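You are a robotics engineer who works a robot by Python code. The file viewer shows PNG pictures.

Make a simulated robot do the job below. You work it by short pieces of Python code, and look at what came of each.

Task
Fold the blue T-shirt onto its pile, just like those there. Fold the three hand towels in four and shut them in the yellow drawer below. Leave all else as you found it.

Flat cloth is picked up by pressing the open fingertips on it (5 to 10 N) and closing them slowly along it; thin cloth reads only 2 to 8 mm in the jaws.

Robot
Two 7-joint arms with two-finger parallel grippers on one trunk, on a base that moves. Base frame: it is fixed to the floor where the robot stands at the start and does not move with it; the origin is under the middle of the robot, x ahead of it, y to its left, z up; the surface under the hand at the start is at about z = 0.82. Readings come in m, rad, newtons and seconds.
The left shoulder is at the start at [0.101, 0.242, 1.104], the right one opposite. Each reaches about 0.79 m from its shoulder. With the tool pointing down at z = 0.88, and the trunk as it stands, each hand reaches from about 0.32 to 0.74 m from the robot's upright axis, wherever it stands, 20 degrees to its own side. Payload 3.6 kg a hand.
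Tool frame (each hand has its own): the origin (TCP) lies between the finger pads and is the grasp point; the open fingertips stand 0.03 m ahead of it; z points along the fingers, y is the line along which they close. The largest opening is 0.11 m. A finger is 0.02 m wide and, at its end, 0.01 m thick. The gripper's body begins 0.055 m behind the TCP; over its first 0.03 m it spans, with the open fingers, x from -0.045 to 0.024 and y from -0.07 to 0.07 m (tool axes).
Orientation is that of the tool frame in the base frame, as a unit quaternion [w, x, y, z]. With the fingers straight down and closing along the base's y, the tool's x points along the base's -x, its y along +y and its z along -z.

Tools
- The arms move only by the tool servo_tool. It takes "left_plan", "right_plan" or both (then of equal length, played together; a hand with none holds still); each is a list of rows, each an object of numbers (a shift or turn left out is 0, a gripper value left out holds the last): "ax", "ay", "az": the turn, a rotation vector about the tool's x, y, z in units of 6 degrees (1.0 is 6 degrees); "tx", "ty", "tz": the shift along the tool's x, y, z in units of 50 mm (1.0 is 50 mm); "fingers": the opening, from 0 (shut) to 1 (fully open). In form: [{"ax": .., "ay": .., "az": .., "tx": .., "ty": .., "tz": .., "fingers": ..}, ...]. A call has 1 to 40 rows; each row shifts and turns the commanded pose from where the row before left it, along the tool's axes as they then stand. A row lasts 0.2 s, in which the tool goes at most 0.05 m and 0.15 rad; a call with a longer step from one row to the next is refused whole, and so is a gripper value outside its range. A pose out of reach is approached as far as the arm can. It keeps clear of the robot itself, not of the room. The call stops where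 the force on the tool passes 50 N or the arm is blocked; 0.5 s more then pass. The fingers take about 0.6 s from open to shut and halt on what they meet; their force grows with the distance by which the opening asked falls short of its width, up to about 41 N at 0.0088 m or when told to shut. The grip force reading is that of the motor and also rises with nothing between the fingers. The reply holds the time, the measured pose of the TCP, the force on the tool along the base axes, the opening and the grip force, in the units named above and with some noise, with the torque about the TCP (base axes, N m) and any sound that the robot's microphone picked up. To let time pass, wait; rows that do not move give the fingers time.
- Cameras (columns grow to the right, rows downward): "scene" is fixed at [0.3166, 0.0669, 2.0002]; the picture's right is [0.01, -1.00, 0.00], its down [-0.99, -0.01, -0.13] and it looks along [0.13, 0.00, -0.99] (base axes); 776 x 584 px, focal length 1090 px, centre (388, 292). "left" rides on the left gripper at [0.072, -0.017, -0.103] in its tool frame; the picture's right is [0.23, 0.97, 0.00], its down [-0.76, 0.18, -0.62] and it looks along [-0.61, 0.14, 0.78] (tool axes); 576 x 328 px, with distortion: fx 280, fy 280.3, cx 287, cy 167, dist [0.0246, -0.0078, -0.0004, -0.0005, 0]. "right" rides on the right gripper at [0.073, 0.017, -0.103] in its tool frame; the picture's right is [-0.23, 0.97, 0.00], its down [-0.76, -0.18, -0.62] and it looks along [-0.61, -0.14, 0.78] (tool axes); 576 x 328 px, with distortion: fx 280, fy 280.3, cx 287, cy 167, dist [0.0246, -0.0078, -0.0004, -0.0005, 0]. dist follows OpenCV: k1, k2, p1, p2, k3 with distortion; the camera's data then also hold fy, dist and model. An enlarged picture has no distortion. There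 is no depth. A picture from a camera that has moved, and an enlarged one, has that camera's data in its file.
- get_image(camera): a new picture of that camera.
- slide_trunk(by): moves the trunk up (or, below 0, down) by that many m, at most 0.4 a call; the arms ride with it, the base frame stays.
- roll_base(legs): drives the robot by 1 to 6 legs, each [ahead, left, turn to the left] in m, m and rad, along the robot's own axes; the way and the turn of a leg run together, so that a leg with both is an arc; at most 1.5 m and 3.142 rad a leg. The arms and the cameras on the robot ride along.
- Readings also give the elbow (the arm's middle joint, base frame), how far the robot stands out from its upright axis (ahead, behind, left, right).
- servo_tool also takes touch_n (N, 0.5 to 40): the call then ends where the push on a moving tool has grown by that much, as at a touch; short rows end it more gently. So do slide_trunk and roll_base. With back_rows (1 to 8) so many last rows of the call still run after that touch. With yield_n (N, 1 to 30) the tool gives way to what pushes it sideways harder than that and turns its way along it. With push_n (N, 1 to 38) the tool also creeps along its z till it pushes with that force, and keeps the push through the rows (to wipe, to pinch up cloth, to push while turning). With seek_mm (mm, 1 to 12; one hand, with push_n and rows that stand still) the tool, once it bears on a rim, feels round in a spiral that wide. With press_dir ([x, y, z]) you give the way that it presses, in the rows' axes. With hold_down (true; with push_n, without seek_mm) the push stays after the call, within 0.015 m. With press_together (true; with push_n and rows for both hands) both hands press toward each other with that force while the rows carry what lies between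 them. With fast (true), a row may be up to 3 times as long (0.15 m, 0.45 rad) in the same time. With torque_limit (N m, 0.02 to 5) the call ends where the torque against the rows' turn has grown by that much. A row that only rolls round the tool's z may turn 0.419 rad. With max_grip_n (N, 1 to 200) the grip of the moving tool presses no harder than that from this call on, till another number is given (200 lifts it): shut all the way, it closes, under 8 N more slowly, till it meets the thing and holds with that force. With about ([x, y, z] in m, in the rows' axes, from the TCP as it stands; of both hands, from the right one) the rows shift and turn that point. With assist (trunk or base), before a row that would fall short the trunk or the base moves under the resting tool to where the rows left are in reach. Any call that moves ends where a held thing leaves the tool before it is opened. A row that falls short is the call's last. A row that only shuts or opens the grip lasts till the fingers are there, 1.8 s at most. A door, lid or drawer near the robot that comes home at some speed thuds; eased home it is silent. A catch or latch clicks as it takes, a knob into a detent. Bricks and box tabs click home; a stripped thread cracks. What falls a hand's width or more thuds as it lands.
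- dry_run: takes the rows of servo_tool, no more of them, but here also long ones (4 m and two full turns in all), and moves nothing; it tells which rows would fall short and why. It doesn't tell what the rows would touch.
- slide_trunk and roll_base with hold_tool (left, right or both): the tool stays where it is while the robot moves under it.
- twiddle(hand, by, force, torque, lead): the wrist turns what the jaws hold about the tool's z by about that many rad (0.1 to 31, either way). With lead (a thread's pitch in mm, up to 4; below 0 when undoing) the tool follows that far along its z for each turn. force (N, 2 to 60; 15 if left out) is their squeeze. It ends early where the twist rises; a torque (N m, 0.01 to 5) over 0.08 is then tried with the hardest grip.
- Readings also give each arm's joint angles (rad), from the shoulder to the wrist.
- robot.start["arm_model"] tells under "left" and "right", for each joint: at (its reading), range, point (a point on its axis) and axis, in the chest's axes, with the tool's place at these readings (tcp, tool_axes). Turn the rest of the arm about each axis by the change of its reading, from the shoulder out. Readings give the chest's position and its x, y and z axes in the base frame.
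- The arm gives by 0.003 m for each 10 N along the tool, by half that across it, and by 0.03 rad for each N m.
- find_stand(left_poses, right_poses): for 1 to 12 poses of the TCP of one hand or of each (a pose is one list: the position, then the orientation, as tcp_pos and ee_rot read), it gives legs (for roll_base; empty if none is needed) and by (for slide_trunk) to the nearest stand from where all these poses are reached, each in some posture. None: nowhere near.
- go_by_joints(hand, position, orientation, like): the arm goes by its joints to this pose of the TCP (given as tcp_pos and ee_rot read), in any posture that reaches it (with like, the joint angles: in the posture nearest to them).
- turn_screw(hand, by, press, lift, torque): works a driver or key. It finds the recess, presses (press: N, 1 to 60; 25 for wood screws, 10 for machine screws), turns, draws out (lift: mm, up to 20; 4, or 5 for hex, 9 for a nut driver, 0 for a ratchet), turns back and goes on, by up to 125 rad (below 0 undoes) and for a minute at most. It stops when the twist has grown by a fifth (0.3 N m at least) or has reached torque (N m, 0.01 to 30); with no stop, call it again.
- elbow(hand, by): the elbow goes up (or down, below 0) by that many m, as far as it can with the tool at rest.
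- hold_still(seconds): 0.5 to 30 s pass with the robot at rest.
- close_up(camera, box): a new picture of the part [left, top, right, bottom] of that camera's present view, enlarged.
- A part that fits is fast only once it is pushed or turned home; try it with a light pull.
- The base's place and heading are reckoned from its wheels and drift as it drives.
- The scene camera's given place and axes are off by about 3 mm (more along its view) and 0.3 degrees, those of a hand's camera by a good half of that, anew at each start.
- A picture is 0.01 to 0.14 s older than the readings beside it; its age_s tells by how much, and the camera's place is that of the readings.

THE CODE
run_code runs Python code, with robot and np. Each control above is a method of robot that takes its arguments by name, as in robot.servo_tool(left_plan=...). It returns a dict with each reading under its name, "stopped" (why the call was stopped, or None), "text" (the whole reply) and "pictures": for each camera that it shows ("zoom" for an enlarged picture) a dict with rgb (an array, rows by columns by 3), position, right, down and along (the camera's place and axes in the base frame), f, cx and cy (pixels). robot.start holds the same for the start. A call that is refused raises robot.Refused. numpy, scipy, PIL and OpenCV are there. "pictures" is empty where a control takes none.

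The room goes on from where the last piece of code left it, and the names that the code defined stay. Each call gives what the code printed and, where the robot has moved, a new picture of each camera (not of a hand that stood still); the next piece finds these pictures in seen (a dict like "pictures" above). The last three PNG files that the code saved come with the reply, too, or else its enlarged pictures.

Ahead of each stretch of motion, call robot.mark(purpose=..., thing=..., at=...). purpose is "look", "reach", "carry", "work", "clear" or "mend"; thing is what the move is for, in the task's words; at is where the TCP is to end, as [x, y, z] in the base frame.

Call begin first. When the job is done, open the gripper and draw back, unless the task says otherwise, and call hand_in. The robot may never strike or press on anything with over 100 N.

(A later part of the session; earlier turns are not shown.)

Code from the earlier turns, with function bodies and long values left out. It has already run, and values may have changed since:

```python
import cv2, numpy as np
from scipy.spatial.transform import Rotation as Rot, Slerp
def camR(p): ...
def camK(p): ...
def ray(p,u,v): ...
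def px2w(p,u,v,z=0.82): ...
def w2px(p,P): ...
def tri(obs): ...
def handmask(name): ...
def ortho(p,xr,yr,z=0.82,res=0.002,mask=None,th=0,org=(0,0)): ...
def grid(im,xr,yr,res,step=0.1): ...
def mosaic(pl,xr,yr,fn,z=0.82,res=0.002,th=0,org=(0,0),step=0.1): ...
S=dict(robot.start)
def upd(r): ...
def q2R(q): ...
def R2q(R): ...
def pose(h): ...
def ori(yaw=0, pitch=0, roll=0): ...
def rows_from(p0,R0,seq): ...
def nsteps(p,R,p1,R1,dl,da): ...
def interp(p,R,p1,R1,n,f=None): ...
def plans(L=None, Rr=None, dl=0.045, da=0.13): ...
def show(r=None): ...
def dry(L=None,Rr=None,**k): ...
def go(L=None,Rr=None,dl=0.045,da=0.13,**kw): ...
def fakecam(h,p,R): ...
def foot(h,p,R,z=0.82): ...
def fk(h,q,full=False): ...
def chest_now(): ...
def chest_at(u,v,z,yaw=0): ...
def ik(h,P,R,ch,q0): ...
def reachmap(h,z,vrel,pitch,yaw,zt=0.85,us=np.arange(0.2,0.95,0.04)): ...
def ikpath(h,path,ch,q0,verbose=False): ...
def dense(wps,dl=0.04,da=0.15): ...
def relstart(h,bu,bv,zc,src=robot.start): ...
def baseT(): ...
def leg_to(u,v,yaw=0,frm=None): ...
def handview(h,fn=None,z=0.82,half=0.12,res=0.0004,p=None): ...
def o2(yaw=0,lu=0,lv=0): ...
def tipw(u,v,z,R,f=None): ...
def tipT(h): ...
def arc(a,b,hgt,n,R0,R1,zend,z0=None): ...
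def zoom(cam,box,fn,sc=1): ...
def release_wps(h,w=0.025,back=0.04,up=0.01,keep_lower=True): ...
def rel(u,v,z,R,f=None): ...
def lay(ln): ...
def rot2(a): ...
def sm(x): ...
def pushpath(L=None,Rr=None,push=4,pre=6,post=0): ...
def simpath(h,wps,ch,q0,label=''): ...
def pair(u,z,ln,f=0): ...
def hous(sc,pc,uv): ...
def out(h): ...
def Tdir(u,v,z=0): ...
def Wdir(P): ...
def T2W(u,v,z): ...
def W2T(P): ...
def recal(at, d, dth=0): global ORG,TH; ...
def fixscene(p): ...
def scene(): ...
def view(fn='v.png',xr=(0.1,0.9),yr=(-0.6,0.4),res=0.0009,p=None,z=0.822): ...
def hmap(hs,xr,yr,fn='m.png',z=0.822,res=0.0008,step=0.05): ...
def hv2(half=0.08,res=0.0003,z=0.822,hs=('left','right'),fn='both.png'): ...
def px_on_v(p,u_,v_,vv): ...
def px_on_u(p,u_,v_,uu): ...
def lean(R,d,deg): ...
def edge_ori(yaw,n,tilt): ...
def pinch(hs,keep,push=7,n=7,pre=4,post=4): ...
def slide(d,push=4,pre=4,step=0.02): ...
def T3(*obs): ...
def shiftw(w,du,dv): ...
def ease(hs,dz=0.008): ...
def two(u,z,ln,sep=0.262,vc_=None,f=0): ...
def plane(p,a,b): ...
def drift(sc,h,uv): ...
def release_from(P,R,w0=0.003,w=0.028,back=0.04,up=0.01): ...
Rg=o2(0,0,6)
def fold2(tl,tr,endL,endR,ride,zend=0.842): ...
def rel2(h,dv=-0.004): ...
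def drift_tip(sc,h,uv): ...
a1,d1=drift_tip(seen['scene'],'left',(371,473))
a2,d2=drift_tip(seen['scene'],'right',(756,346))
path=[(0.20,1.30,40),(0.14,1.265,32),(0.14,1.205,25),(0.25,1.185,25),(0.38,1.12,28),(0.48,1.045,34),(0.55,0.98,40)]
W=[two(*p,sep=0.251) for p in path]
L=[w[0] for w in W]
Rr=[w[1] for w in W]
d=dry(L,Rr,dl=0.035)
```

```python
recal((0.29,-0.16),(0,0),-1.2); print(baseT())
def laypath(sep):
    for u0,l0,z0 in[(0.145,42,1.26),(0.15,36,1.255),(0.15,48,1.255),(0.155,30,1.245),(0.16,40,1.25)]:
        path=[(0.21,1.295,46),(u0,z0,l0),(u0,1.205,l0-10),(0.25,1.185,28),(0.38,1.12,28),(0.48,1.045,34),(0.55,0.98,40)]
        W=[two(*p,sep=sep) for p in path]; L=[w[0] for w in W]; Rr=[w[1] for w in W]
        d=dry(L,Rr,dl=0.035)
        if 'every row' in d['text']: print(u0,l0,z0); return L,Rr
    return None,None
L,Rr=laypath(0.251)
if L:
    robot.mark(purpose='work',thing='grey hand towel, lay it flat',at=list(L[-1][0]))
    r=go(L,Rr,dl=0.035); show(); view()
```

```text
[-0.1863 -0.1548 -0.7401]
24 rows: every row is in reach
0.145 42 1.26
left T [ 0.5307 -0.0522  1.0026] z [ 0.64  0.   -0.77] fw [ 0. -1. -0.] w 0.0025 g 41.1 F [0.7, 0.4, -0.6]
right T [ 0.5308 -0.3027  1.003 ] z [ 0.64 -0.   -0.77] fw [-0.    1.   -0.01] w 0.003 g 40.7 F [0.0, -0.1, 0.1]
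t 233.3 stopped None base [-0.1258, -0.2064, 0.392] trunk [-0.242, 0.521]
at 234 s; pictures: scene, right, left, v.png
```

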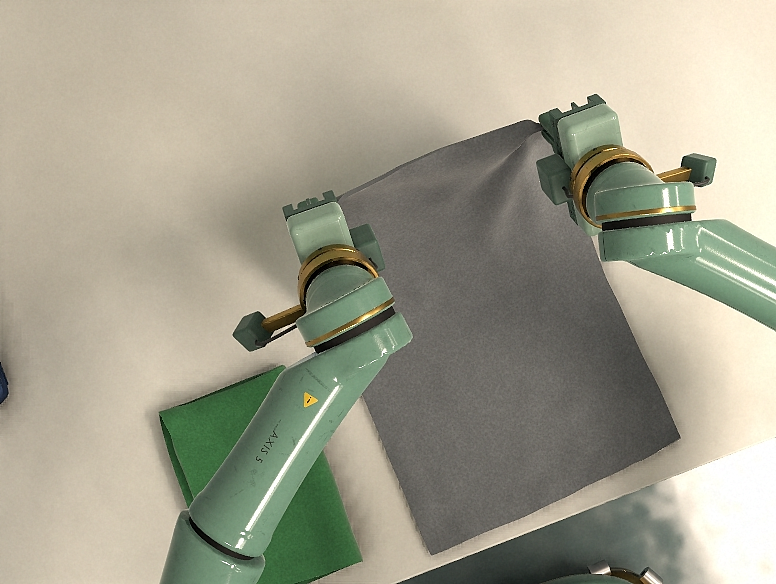

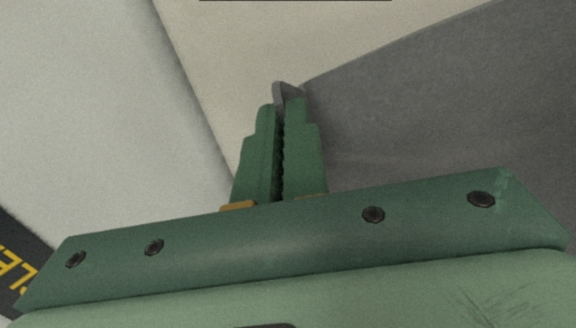

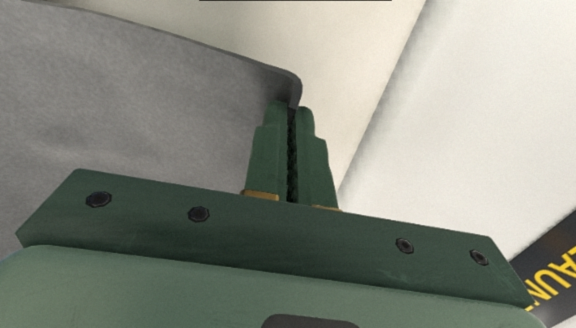

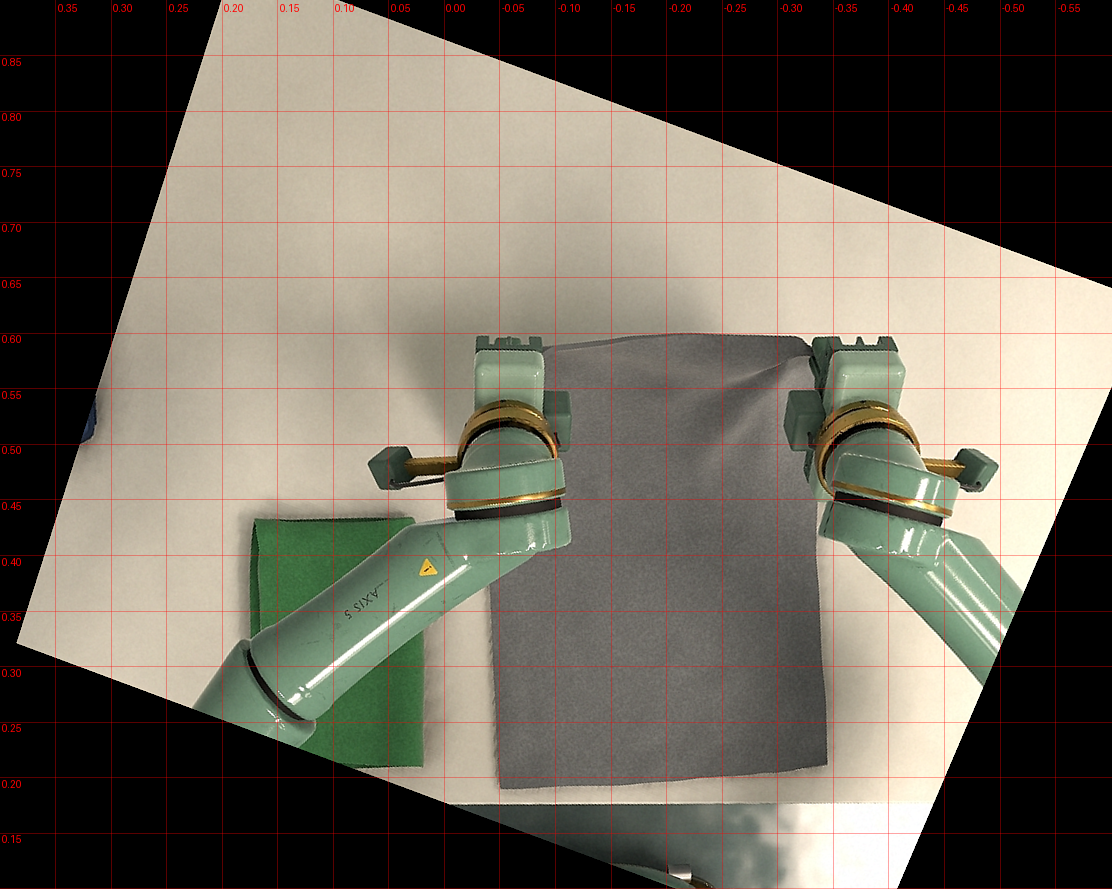

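```python
a1,d1=drift(seen['scene'],'left',(251,331)); a2,d2=drift(seen['scene'],'right',(699,169))
recal((a1+a2)/2,(d1+d2)/2,0)
def foldback(endL,endR,zend=0.838):
    a,c=tipT('left'),tipT('right'); endL=np.array(endL); endR=np.array(endR)
    ang=np.degrees(np.arctan2(*(endL-endR)[::-1]))-90
    L=[];Rr=[]
    for s,z,ln in[(0.255,0.975,38),(0.54,0.955,36),(0.78,0.912,36),(0.93,0.868,38),(1.0,zend,40)]:
        Rz=Rot.from_euler('z',np.radians(ang*s))
        L.append(tipw(*(a[:2]+(endL-a[:2])*s),z,Rz*o2(-90,ln),0)); Rr.append(tipw(*(c[:2]+(endR-c[:2])*s),z,Rz*o2(90,ln),0))
    return L,Rr
L,Rr=foldback((0.215,-0.0735),(0.235,-0.3225),0.842)
d=dry(L,Rr,dl=0.035)
if 'every row' in d['text']:
    robot.mark(purpose='work',thing='grey hand towel, first fold',at=list(L[-1][0]))
    r=go(L,Rr,dl=0.035); show(); view(xr=(0.1,0.55),yr=(-0.45,0.05),res=0.0005)
```

```text
left at [0.444 0.027] scene-odo [0.0016 0.0005]
right at [ 0.445 -0.383] scene-odo [-0.0013 -0.0009]
13 rows: right hand would fall short: row 12, 13 (row 12: joint 4 at its end (1 is at the shoulder); short by 0.009 m and 0.017 rad; the last pose is in reach with the trunk moved by 0.05 m; with assist the robot looks for a place from which the rows are in reach)
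at 234 s; pictures: scene
```

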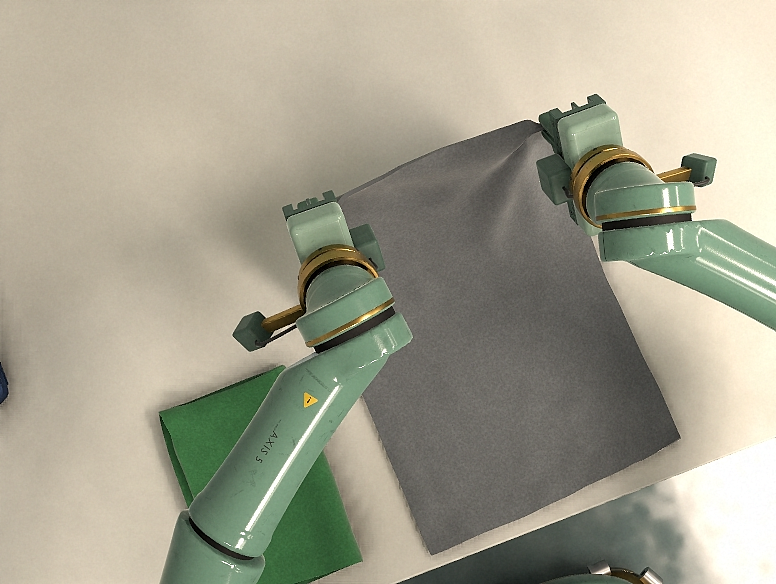

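```python
def foldback(endL,endR,zend=0.838):
    a,c=tipT('left'),tipT('right'); endL=np.array(endL); endR=np.array(endR)
    ang=np.degrees(np.arctan2(*(endL-endR)[::-1]))-90
    for le in(40,34,30,25):
        L=[];Rr=[]
        for s,z,ln in[(0.255,0.975,36),(0.54,0.955,le-3),(0.78,0.912,le-5),(0.93,0.868,le-3),(1.0,zend,le)]:
            Rz=Rot.from_euler('z',np.radians(ang*s))
            L.append(tipw(*(a[:2]+(endL-a[:2])*s),z,Rz*o2(-90,ln),0)); Rr.append(tipw(*(c[:2]+(endR-c[:2])*s),z,Rz*o2(90,ln),0))
        if 'every row' in robot.dry_run(**plans(L,Rr,0.035))['text']: print('lean',le); return L,Rr
    return None,None
L,Rr=foldback((0.215,-0.0735),(0.235,-0.3225),0.840)
if L:
    robot.mark(purpose='work',thing='grey hand towel, first fold',at=list(L[-1][0]))
    r=go(L,Rr,dl=0.035); show(); view(xr=(0.1,0.55),yr=(-0.45,0.05),res=0.0005)
```

```text
lean 34
left T [ 0.1989 -0.0743  0.8637] z [ 0.56  0.04 -0.83] fw [ 0.08 -1.    0.  ] w 0.0025 g 40.6 F [0.8, 0.3, -0.5]
right T [ 0.2194 -0.3235  0.8638] z [ 0.56  0.05 -0.83] fw [-0.08  1.    0.  ] w 0.003 g 39.8 F [0.1, 0.3, 0.5]
t 236.8 stopped None base [-0.1257, -0.2063, 0.392] trunk [-0.242, 0.521]
at 237 s; pictures: scene, right, left, v.png
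```

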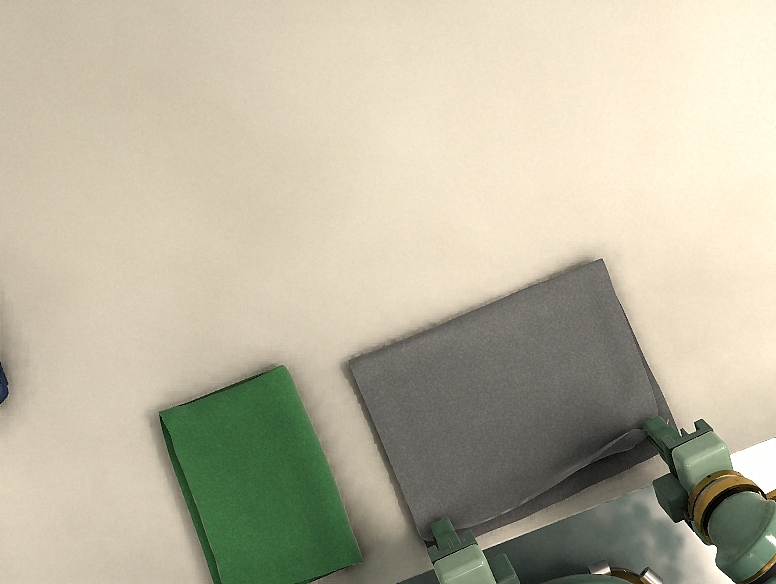

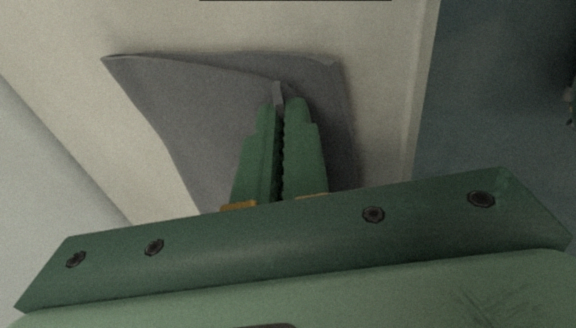

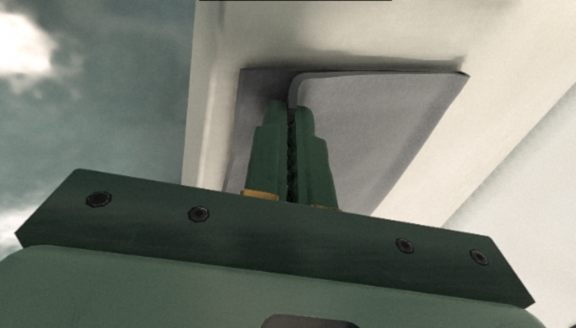

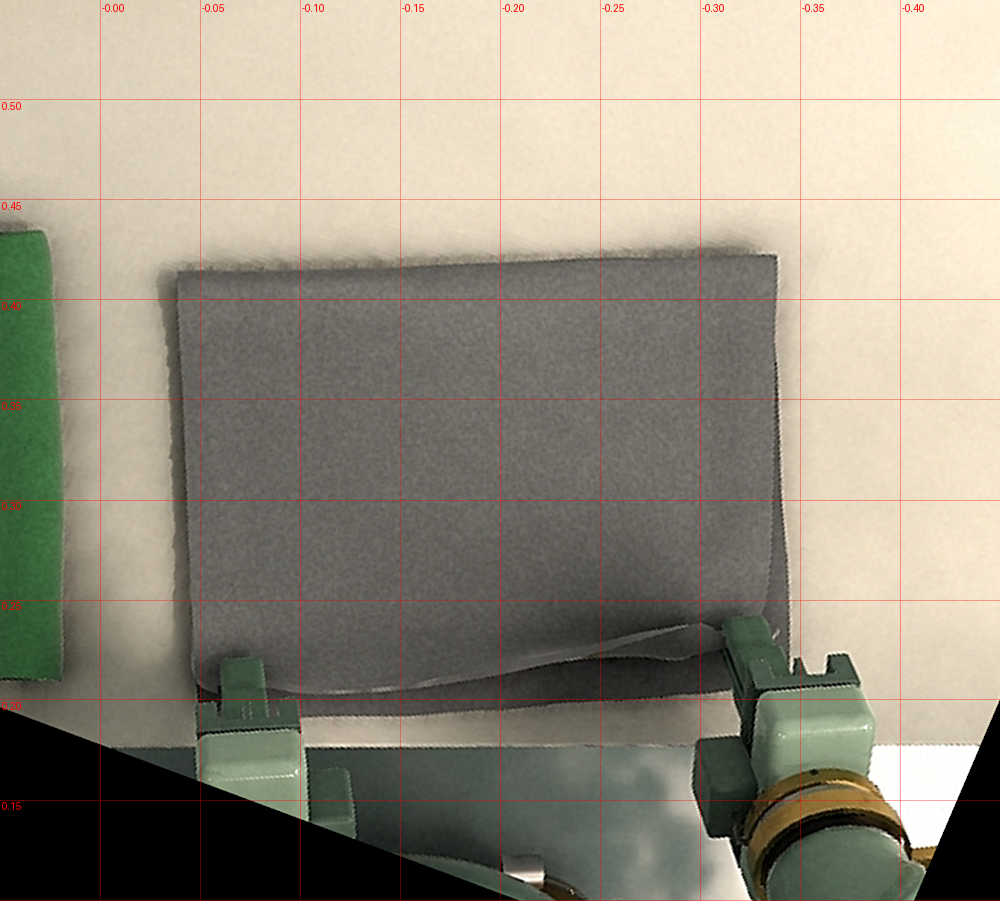

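```python
def after_fold1():
    b=baseT()
    for back in(0.03,0.015,0.0):
        W={}
        for h,sg in(('left',1),('right',-1)):
            P,R=pose(h); t=tipT(h); w=release_from(P-[0,0,0.003],R,back=max(back,0.004))
            if back<0.03: w=w[:3]+[tipw(t[0]-0.002,t[1],t[2]+0.028,o2(-90*sg,22)),tipw(t[0]-0.012,t[1],t[2]+0.05,o2(-80*sg,12))]
            W[h]=w
        tl,tr=tipT('left'),tipT('right')
        L=W['left']+[(T2W(tl[0]+0.02,tl[1],0.96),o2(-55,10),0.38),(T2W(b[0]+0.535,b[1]-0.03,0.97),o2(0),0.38)]
        Rr=W['right']+[(T2W(tr[0]-0.03,tr[1],0.96),o2(55,5),0.38),(T2W(b[0]+0.352,b[1]-0.03,0.97),o2(0),0.38)]
        d=dry(L,Rr)
        if 'every row' in d['text']: return L,Rr
    return None,None
L,Rr=after_fold1()
if L:
    robot.mark(purpose='clear',thing='grey hand towel',at=list(L[-1][0]))
    r=go(L,Rr); show(); view(xr=(0.1,0.55),yr=(-0.45,0.05),res=0.0005)
```

```text
20 rows: right hand would fall short: row 4, 5 (row 4: joint 4 at its end (1 is at the shoulder); short by 0.008 m and 0.0 rad; another posture of the arm reaches the last pose; with assist the robot looks for a place from which the rows are in reach)
19 rows: every row is in reach
left T [ 0.349 -0.185  0.97 ] z [ 0.  0. -1.] fw [1. 0. 0.] w 0.0416 g 0.1 F [0.1, 0.3, -0.1]
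right T [ 0.1657 -0.1848  0.9698] z [ 0.   -0.01 -1.  ] fw [ 1. -0.  0.] w 0.0421 g 0.0 F [0.5, -0.6, 0.4]
t 241.2 stopped None base [-0.1257, -0.2064, 0.392] trunk [-0.242, 0.521]
at 241 s; pictures: scene, right, left, v.png
```

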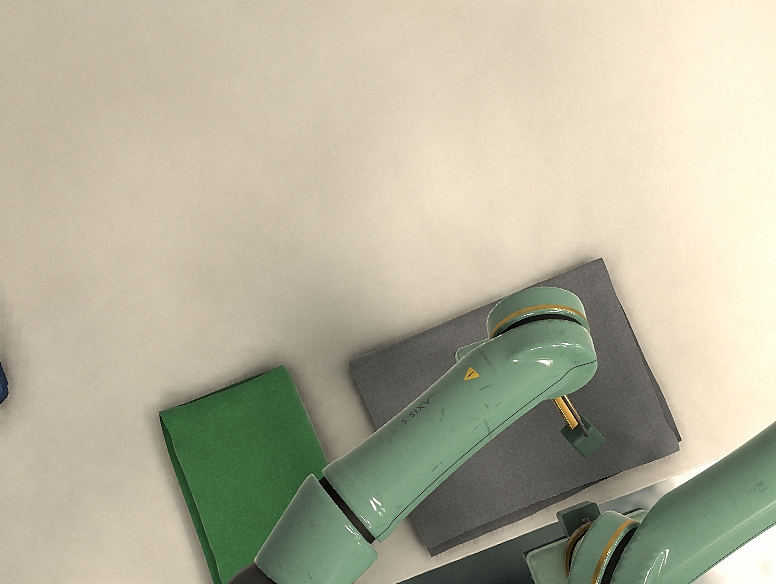

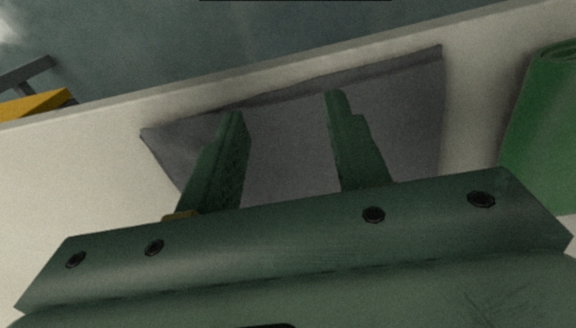

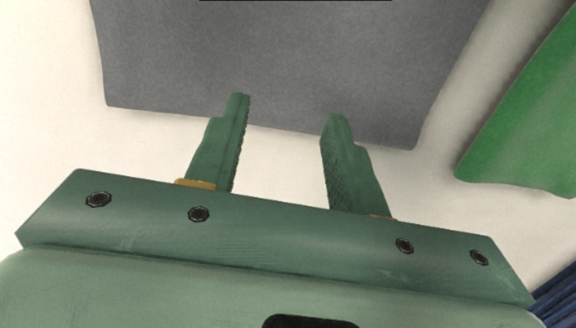

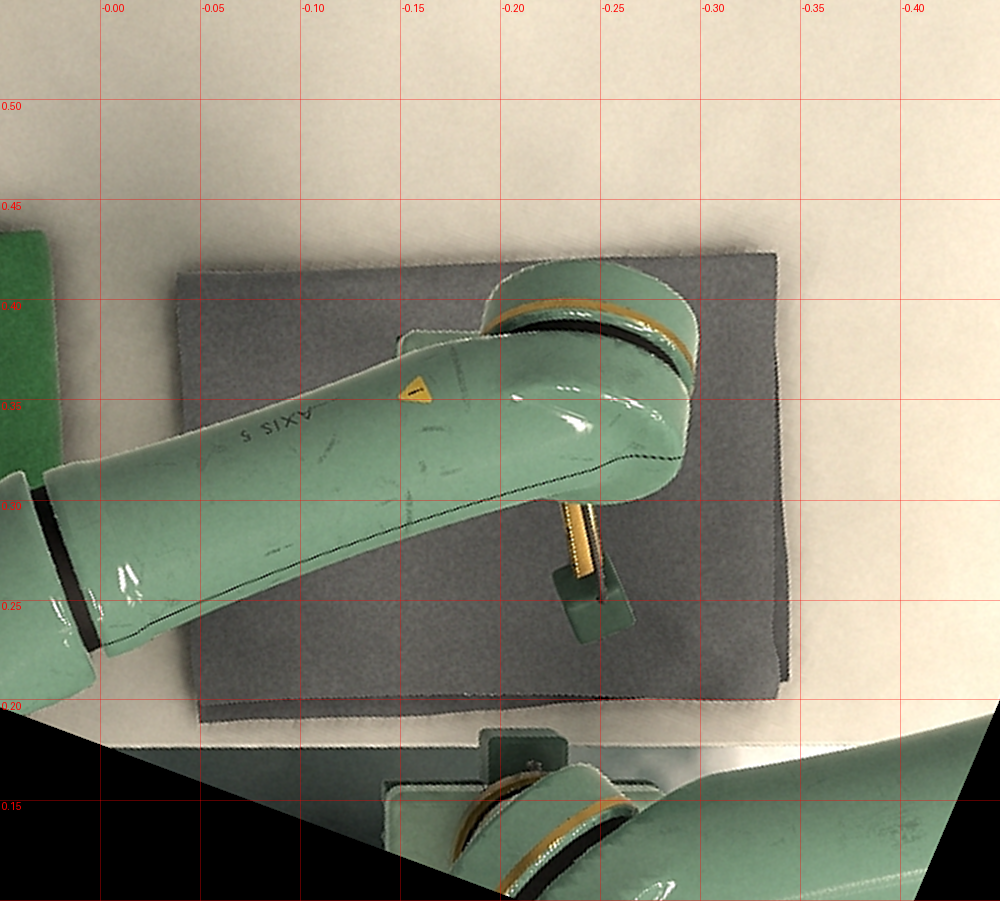

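```python
robot.mark(purpose='reach',thing='grey hand towel, right edge',at=list(T2W(0.405,-0.323,0.86)))
r=upd(robot.roll_base(legs=[leg_to(-0.13,-0.295,0)])); print(baseT())
L=[tipw(0.405,-0.323,0.845,Rg)]; Rr=[tipw(0.227,-0.329,0.845,Rg)]
d=dry(L+[tipw(0.405,-0.323,0.82,Rg)],Rr+[tipw(0.227,-0.329,0.82,Rg)])
if 'every row' in d['text']:
    r=go(L,Rr); show(); hv2(z=0.825)
```

```text
[-0.1319 -0.295  -0.0525]
4 rows: every row is in reach
left T [ 0.4048 -0.3273  0.8746] z [-0.    0.11 -0.99] fw [ 1.   -0.02 -0.  ] w 0.0416 g 0.0 F [0.0, 0.2, 0.0]
right T [ 0.2264 -0.3332  0.8743] z [ 0.    0.11 -0.99] fw [ 1.   -0.02  0.  ] w 0.0421 g 0.1 F [0.7, 0.1, 1.0]
t 243.8 stopped None base [-0.0211, -0.3132, 0.404] trunk [-0.242, 0.521]
at 244 s; pictures: scene, right, left, both.png
```

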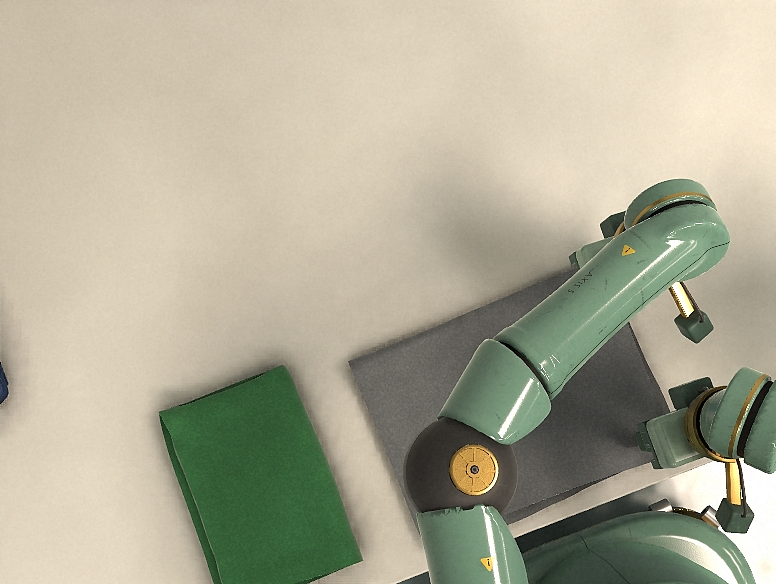

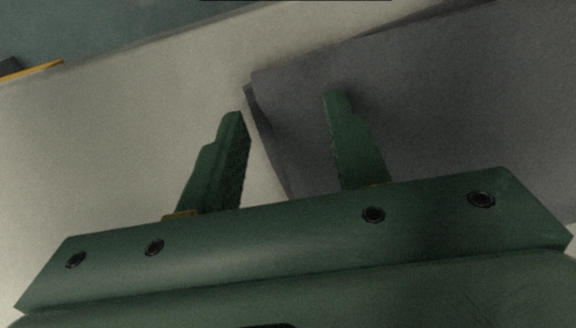

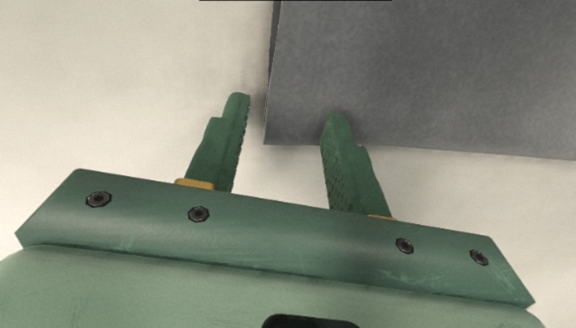

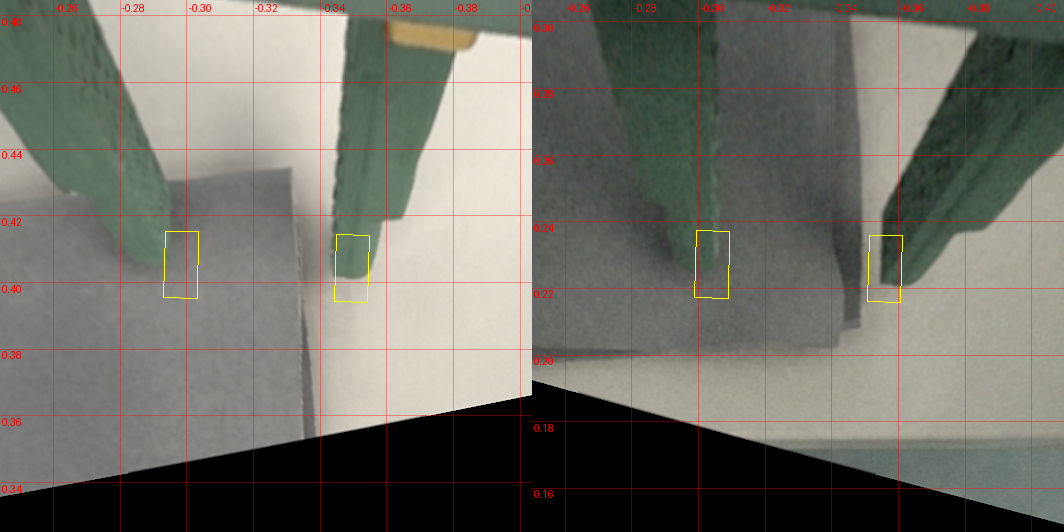

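```python
r=go([tipw(0.408,-0.321,0.832,Rg)],[tipw(0.227,-0.333,0.832,Rg)])
r=pinch(['left','right'],{'left':(0,1),'right':(0,1)},n=8); tl,tr=tipT('left'),tipT('right'); print(tl,tr)
r=ease(['left','right']); show()
zoom('left',[180,10,420,180],'z1.png',1.3); zoom('right',[170,10,410,180],'z2.png',1.3)
```

```text
[ 0.4079 -0.3035  0.8276] [ 0.2281 -0.3142  0.8251]
left T [ 0.408  -0.3055  0.8625] z [ 0.01  0.1  -0.99] fw [ 1.   -0.02  0.  ] w 0.0101 g 38.0 F [-0.2, 0.0, -0.1]
right T [ 0.2279 -0.3169  0.8608] z [-0.    0.1  -0.99] fw [ 1.   -0.02 -0.  ] w 0.0078 g 9.3 F [0.9, 0.3, 0.9]
t 249.0 stopped None base [-0.0211, -0.3132, 0.402] trunk [-0.242, 0.521]
at 249 s; pictures: scene, right, left, z1.png, z2.png
```

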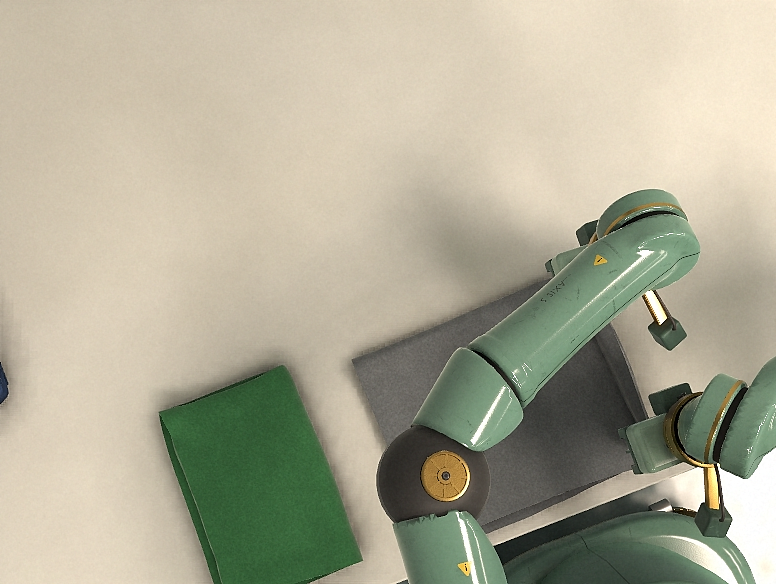

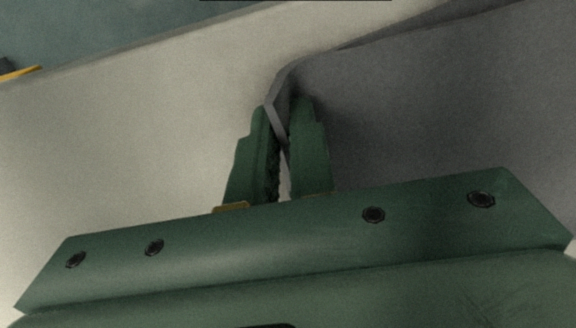

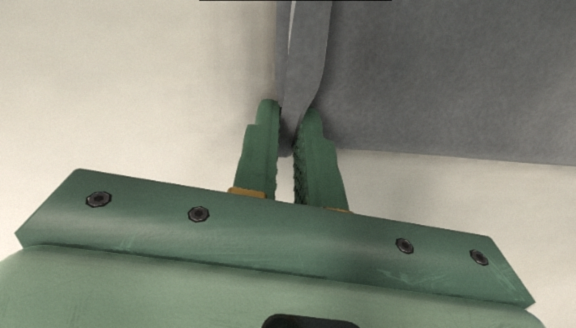

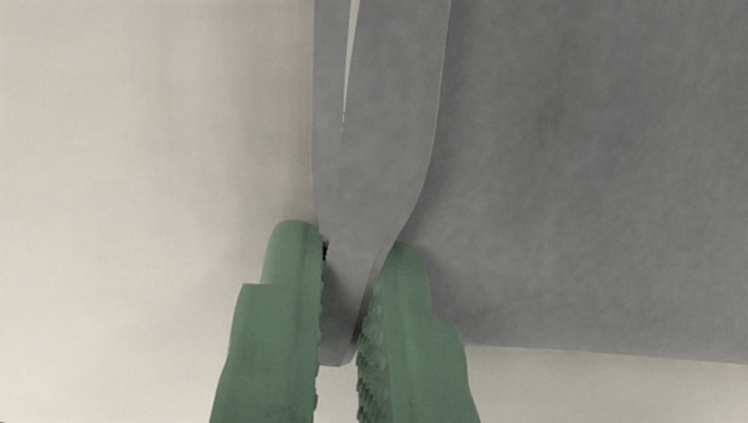

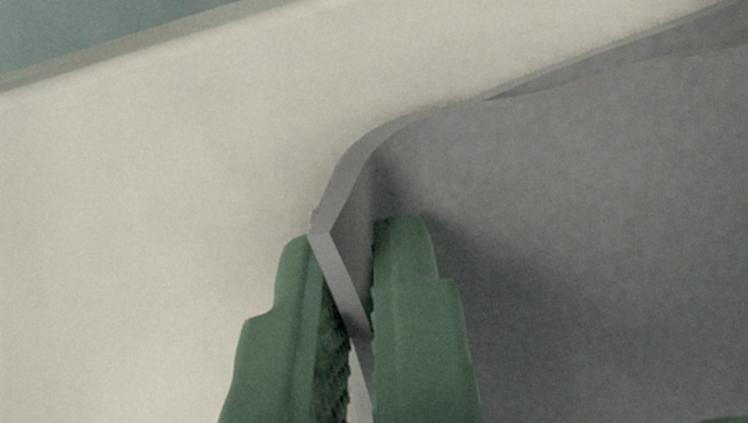

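```python
robot.mark(purpose='work',thing='grey hand towel, second fold',at=list(T2W(0.40,-0.05,0.865)))
fold2(tl,tr,(0.400,-0.069),(0.219,-0.084),0.165,zend=0.844); view(xr=(0.1,0.55),yr=(-0.4,0.1),res=0.0005)
```

```text
left T [ 0.4079 -0.0918  0.9145] z [ 0.   -0.21 -0.98] fw [ 1.  0. -0.] w 0.0103 g 38.5 F [-0.1, -0.4, -0.4]
right T [ 0.2281 -0.1035  0.9135] z [ 0.   -0.2  -0.98] fw [ 1. -0.  0.] w 0.0078 g 9.2 F [1.0, 0.0, 0.6]
t 252.4 stopped None base [-0.0846, -0.1597, 0.405] trunk [-0.242, 0.521]
6 rows: every row is in reach
lean -38
left T [ 0.3995 -0.0497  0.8674] z [ 0.   -0.62 -0.79] fw [1. 0. 0.] w 0.0106 g 39.3 F [-0.4, -0.2, 0.2]
right T [ 0.2191 -0.0648  0.8685] z [-0.   -0.62 -0.79] fw [ 1. -0. -0.] w 0.0076 g 8.1 F [1.1, 0.5, 1.3]
t 254.5 stopped None base [-0.0845, -0.16, 0.405] trunk [-0.242, 0.521]
[ 0.3996 -0.0682  0.8438] [ 0.219  -0.0833  0.8449]
at 254 s; pictures: scene, right, left, v.png
```

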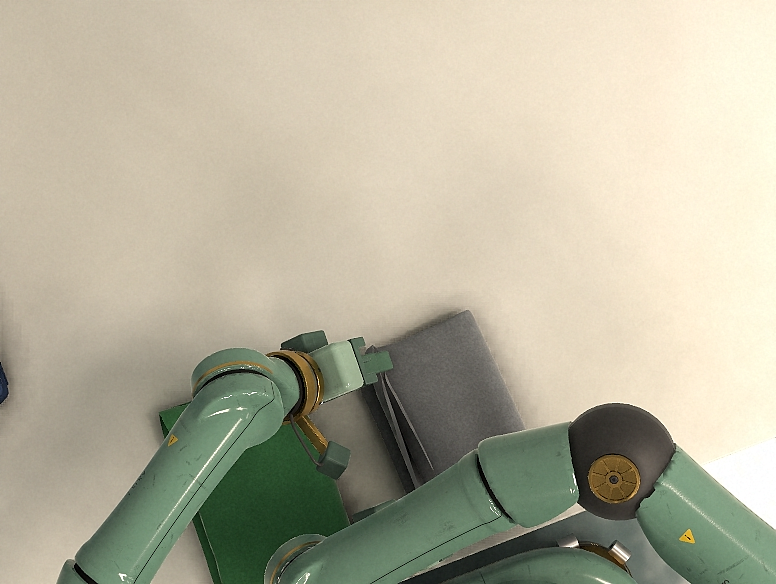

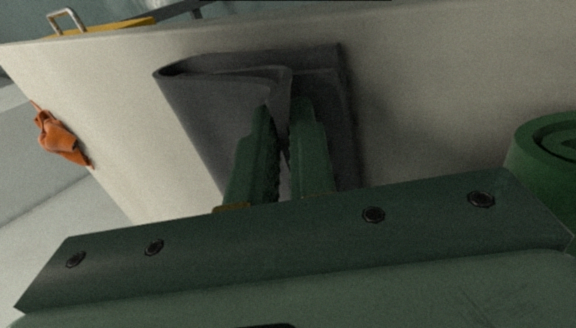

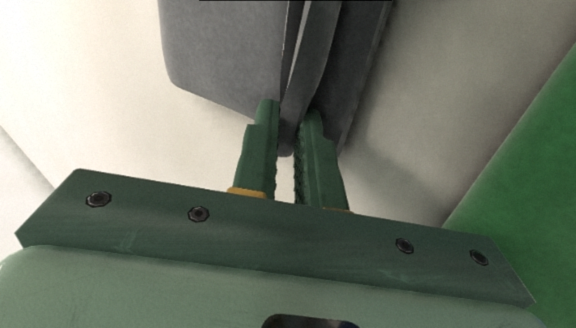

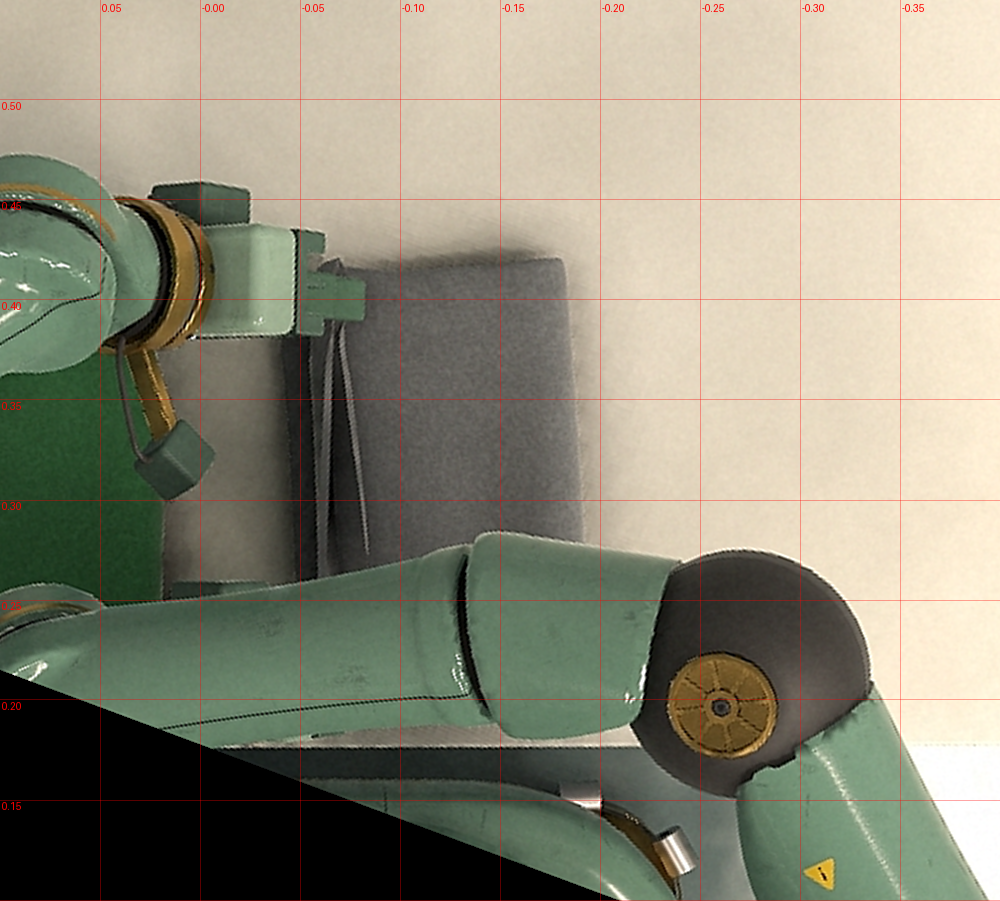

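```python
def after_fold2(Lend,Rend):
    a,c=tipT('left'),tipT('right')
    L=rel2('left',-0.002)+[(T2W(a[0],a[1]+0.08,0.98),o2(0,0,-15),0.5),Lend]
    Rr=rel2('right',-0.002)[:3]+[tipw(c[0],c[1]+0.004,0.868,o2(0,0,-30)),tipw(c[0],c[1]+0.014,0.895,o2(0,0,-20)),(T2W(c[0]+0.01,c[1]-0.08,0.99),o2(0,0,-5),0.5),Rend]
    d=dry(L,Rr); return (L,Rr) if 'every row' in d['text'] else (None,None)
b=baseT()
L,Rr=after_fold2((T2W(b[0]+0.43,b[1]+0.10,1.13),o2(-20,0),1.0),(T2W(b[0]+0.40,b[1]-0.16,1.13),o2(10,0),1.0))
if L:
    robot.mark(purpose='clear',thing='grey hand towel',at=list(L[-1][0]))
    r=go(L,Rr)
    robot.mark(purpose='reach',thing='orange hand towel',at=list(T2W(0.28,-1.04,1.13)))
    r=upd(robot.roll_base(legs=[leg_to(-0.11,-0.90,0)])); show(); print(baseT())
    view(xr=(0.1,0.55),yr=(-0.3,0.25),res=0.0006)
    P6={h:robot.get_image(camera=h)['pictures'][h] for h in('left','right')}
    hmap([('left',P6['left']),('right',P6['right'])],(0.15,0.7),(-1.25,-0.7),res=0.0005)
```

```text
16 rows: every row is in reach
left T [ 0.3146 -0.799   1.1311] z [-0. -0. -1.] fw [ 0.94 -0.35 -0.  ] w 0.1095 g 0.2 F [0.2, 0.3, -0.1]
right T [ 0.282  -1.0594  1.1303] z [ 0.01 -0.   -1.  ] fw [0.98 0.18 0.01] w 0.1095 g 0.1 F [0.4, 0.2, 0.7]
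t 263.5 stopped None base [0.2299, -0.8607, 0.406] trunk [-0.243, 0.52]
[-0.117  -0.8968  0.0621]
at 264 s; pictures: scene, right, left, v.png, m.png
```

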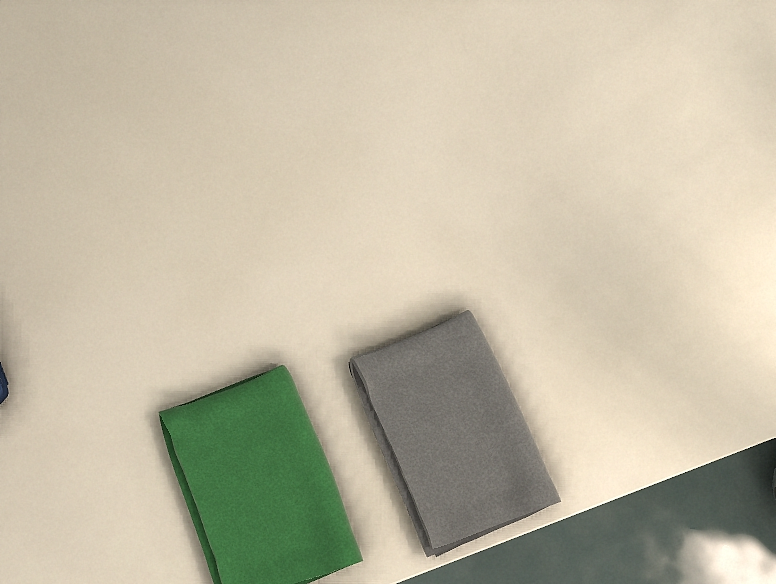

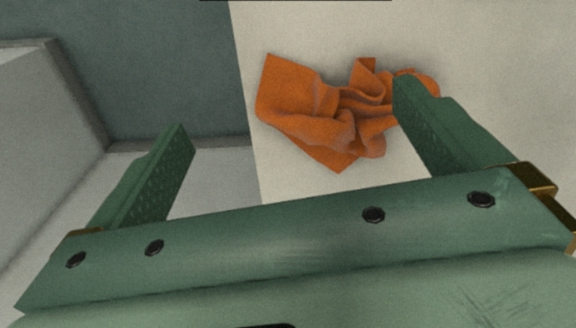

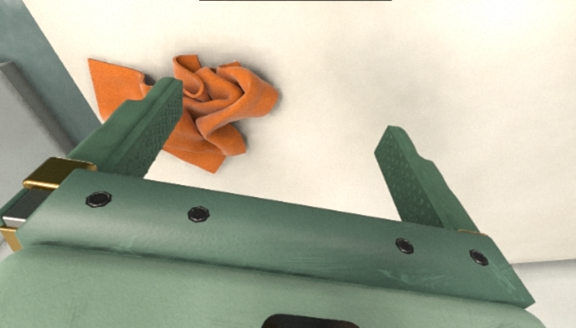

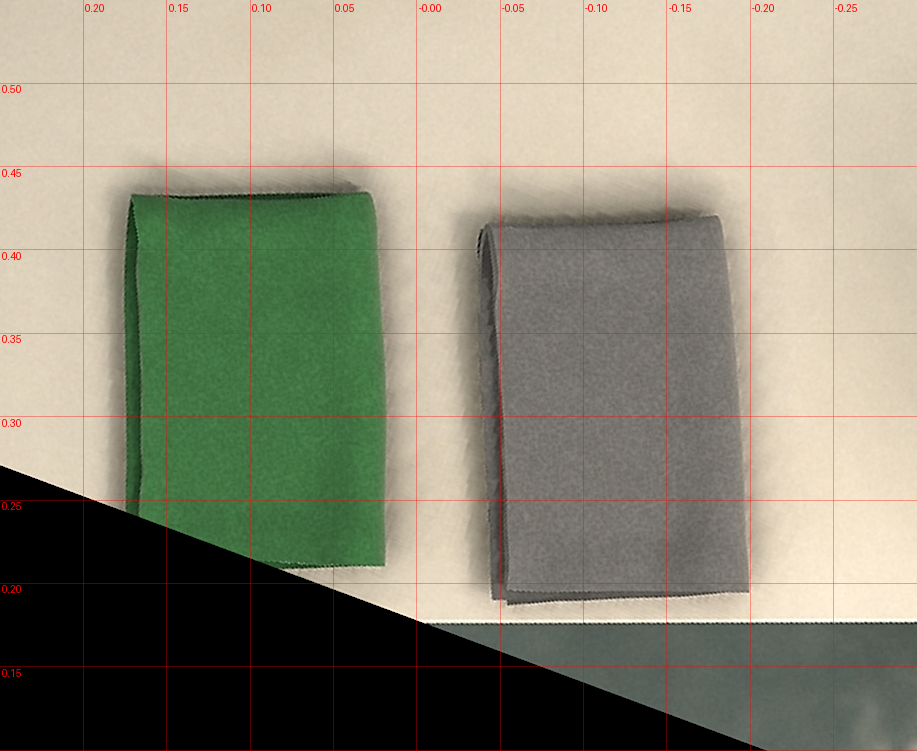

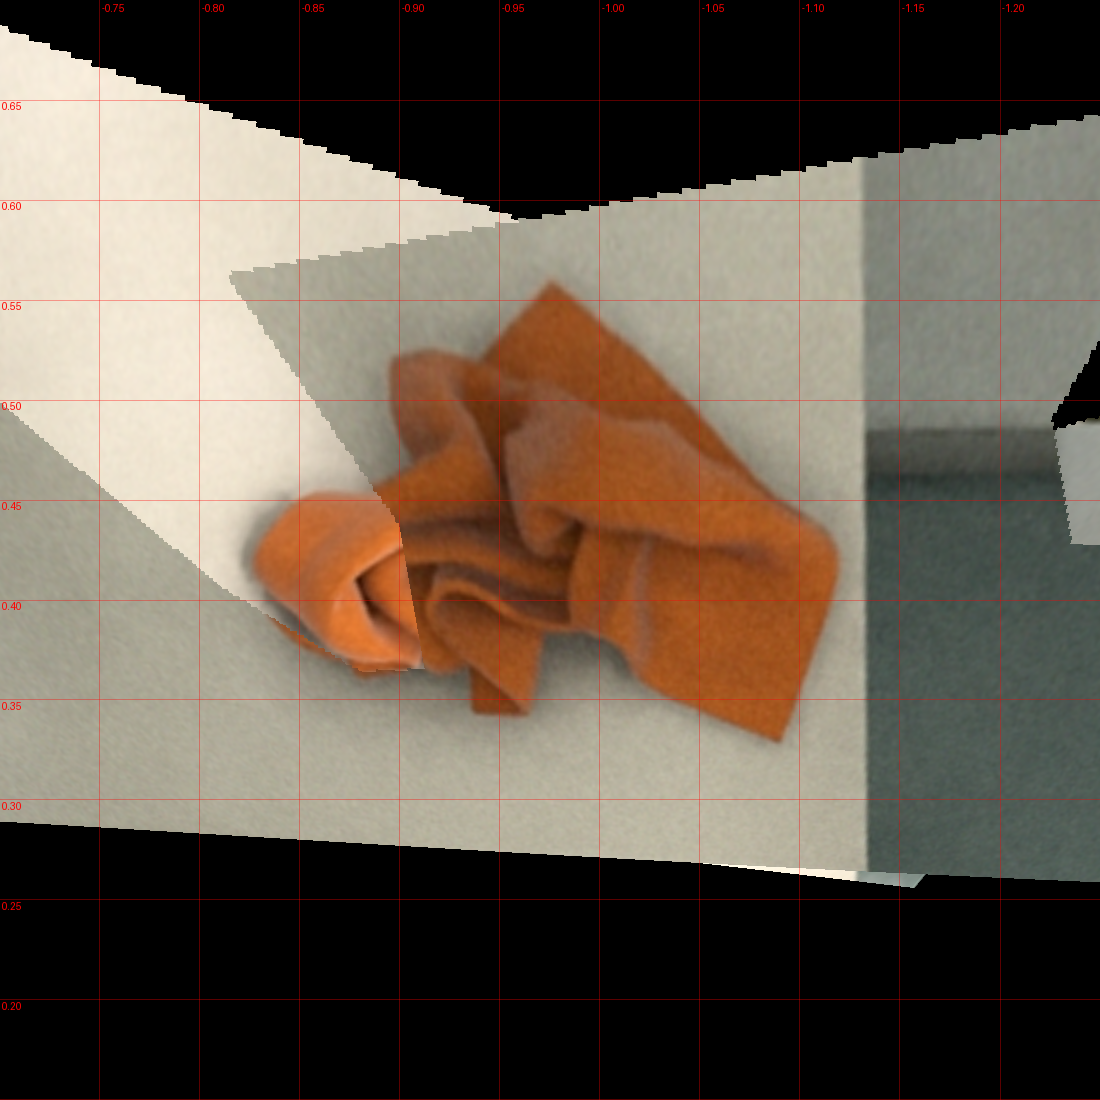

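```python
recal((0.559,-0.976),(-0.007,-0.017),0); print(baseT())
zoom('right',[235,35,395,185],'z1.png',1.8); zoom('left',[70,35,290,185],'z2.png',1.8)
pr=P6['right']
for uv in[(268,53),(256,112),(338,174),(310,155),(297,62)]: print(uv,W2T(px2w(pr,*uv,0.823)).round(3))
```

```text
[-0.124  -0.9138  0.0621]
(268, 53) [ 0.322 -1.105  0.823]
(256, 112) [ 0.413 -1.134  0.823]
(338, 174) [ 0.552 -0.993  0.823]
(310, 155) [ 0.504 -1.046  0.823]
(297, 62) [ 0.337 -1.065  0.823]
at 264 s; pictures: z1.png, z2.png
```

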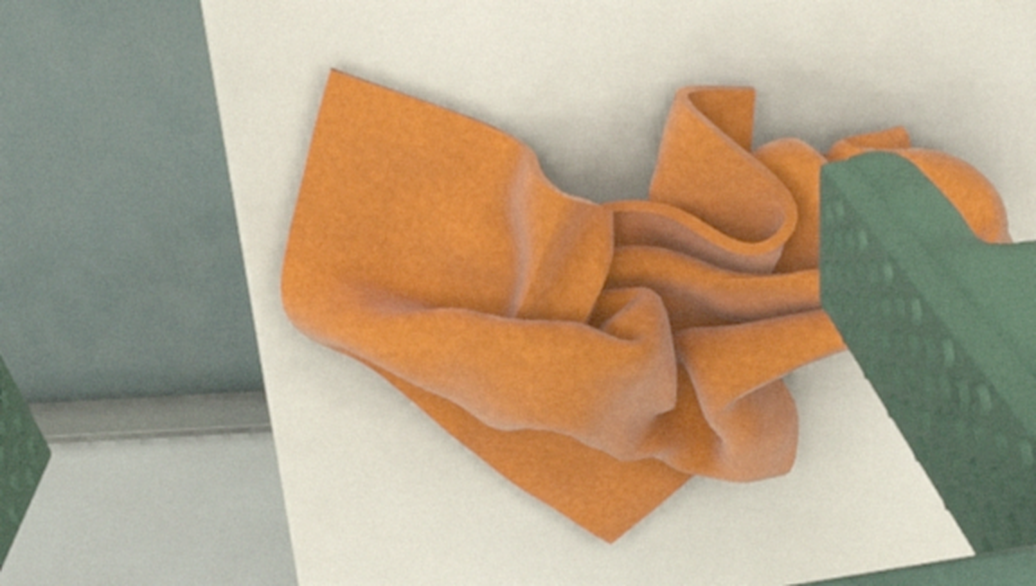

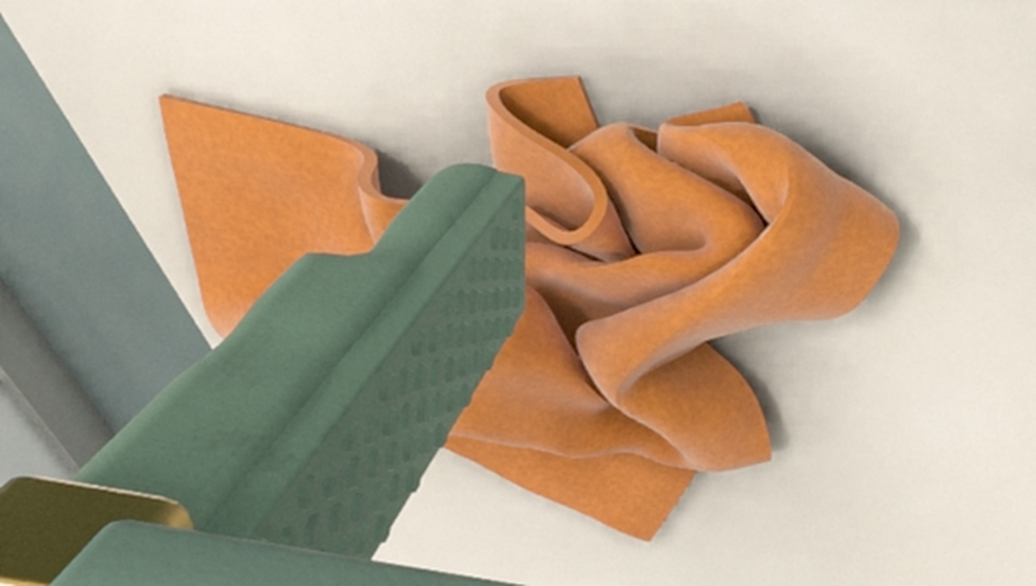

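```python
b=baseT()
r=upd(robot.roll_base(legs=[leg_to(-0.115,-0.92,-26)])); print(baseT())
n1=np.array([0.741,-0.671]); n2=np.array([-0.304,-0.953])
R1=edge_ori(-132,n1,4); R2=edge_ori(-18,n2,4)
c1=np.array([0.541,-1.005])-0.009*n1; c2=np.array([0.338,-1.110])-0.009*n2
L=[tipw(*c1,0.93,R1,0.33),tipw(*c1,0.86,R1,0.33)]; Rr=[tipw(*c2,0.93,R2,0.33),tipw(*c2,0.86,R2,0.33)]
d=dry(L+[tipw(*c1,0.82,R1)],Rr+[tipw(*c2,0.82,R2)])
if 'every row' in d['text']:
    r=go(L,Rr); show(); hv2(z=0.824)
```

```text
[ -0.114   -0.9164 -25.4345]
15 rows: every row is in reach
left T [ 0.5374 -1.0004  0.8886] z [-0.05  0.05 -1.  ] fw [-0.67 -0.74 -0.  ] w 0.0366 g 0.0 F [0.3, 0.1, -0.1]
right T [ 0.3419 -1.1044  0.8892] z [ 0.02  0.06 -1.  ] fw [ 0.95 -0.31  0.  ] w 0.0363 g 0.1 F [0.2, -0.3, 0.9]
t 269.4 stopped None base [0.2401, -0.8591, -0.039] trunk [-0.243, 0.52]
at 269 s; pictures: scene, right, left, both.png
```

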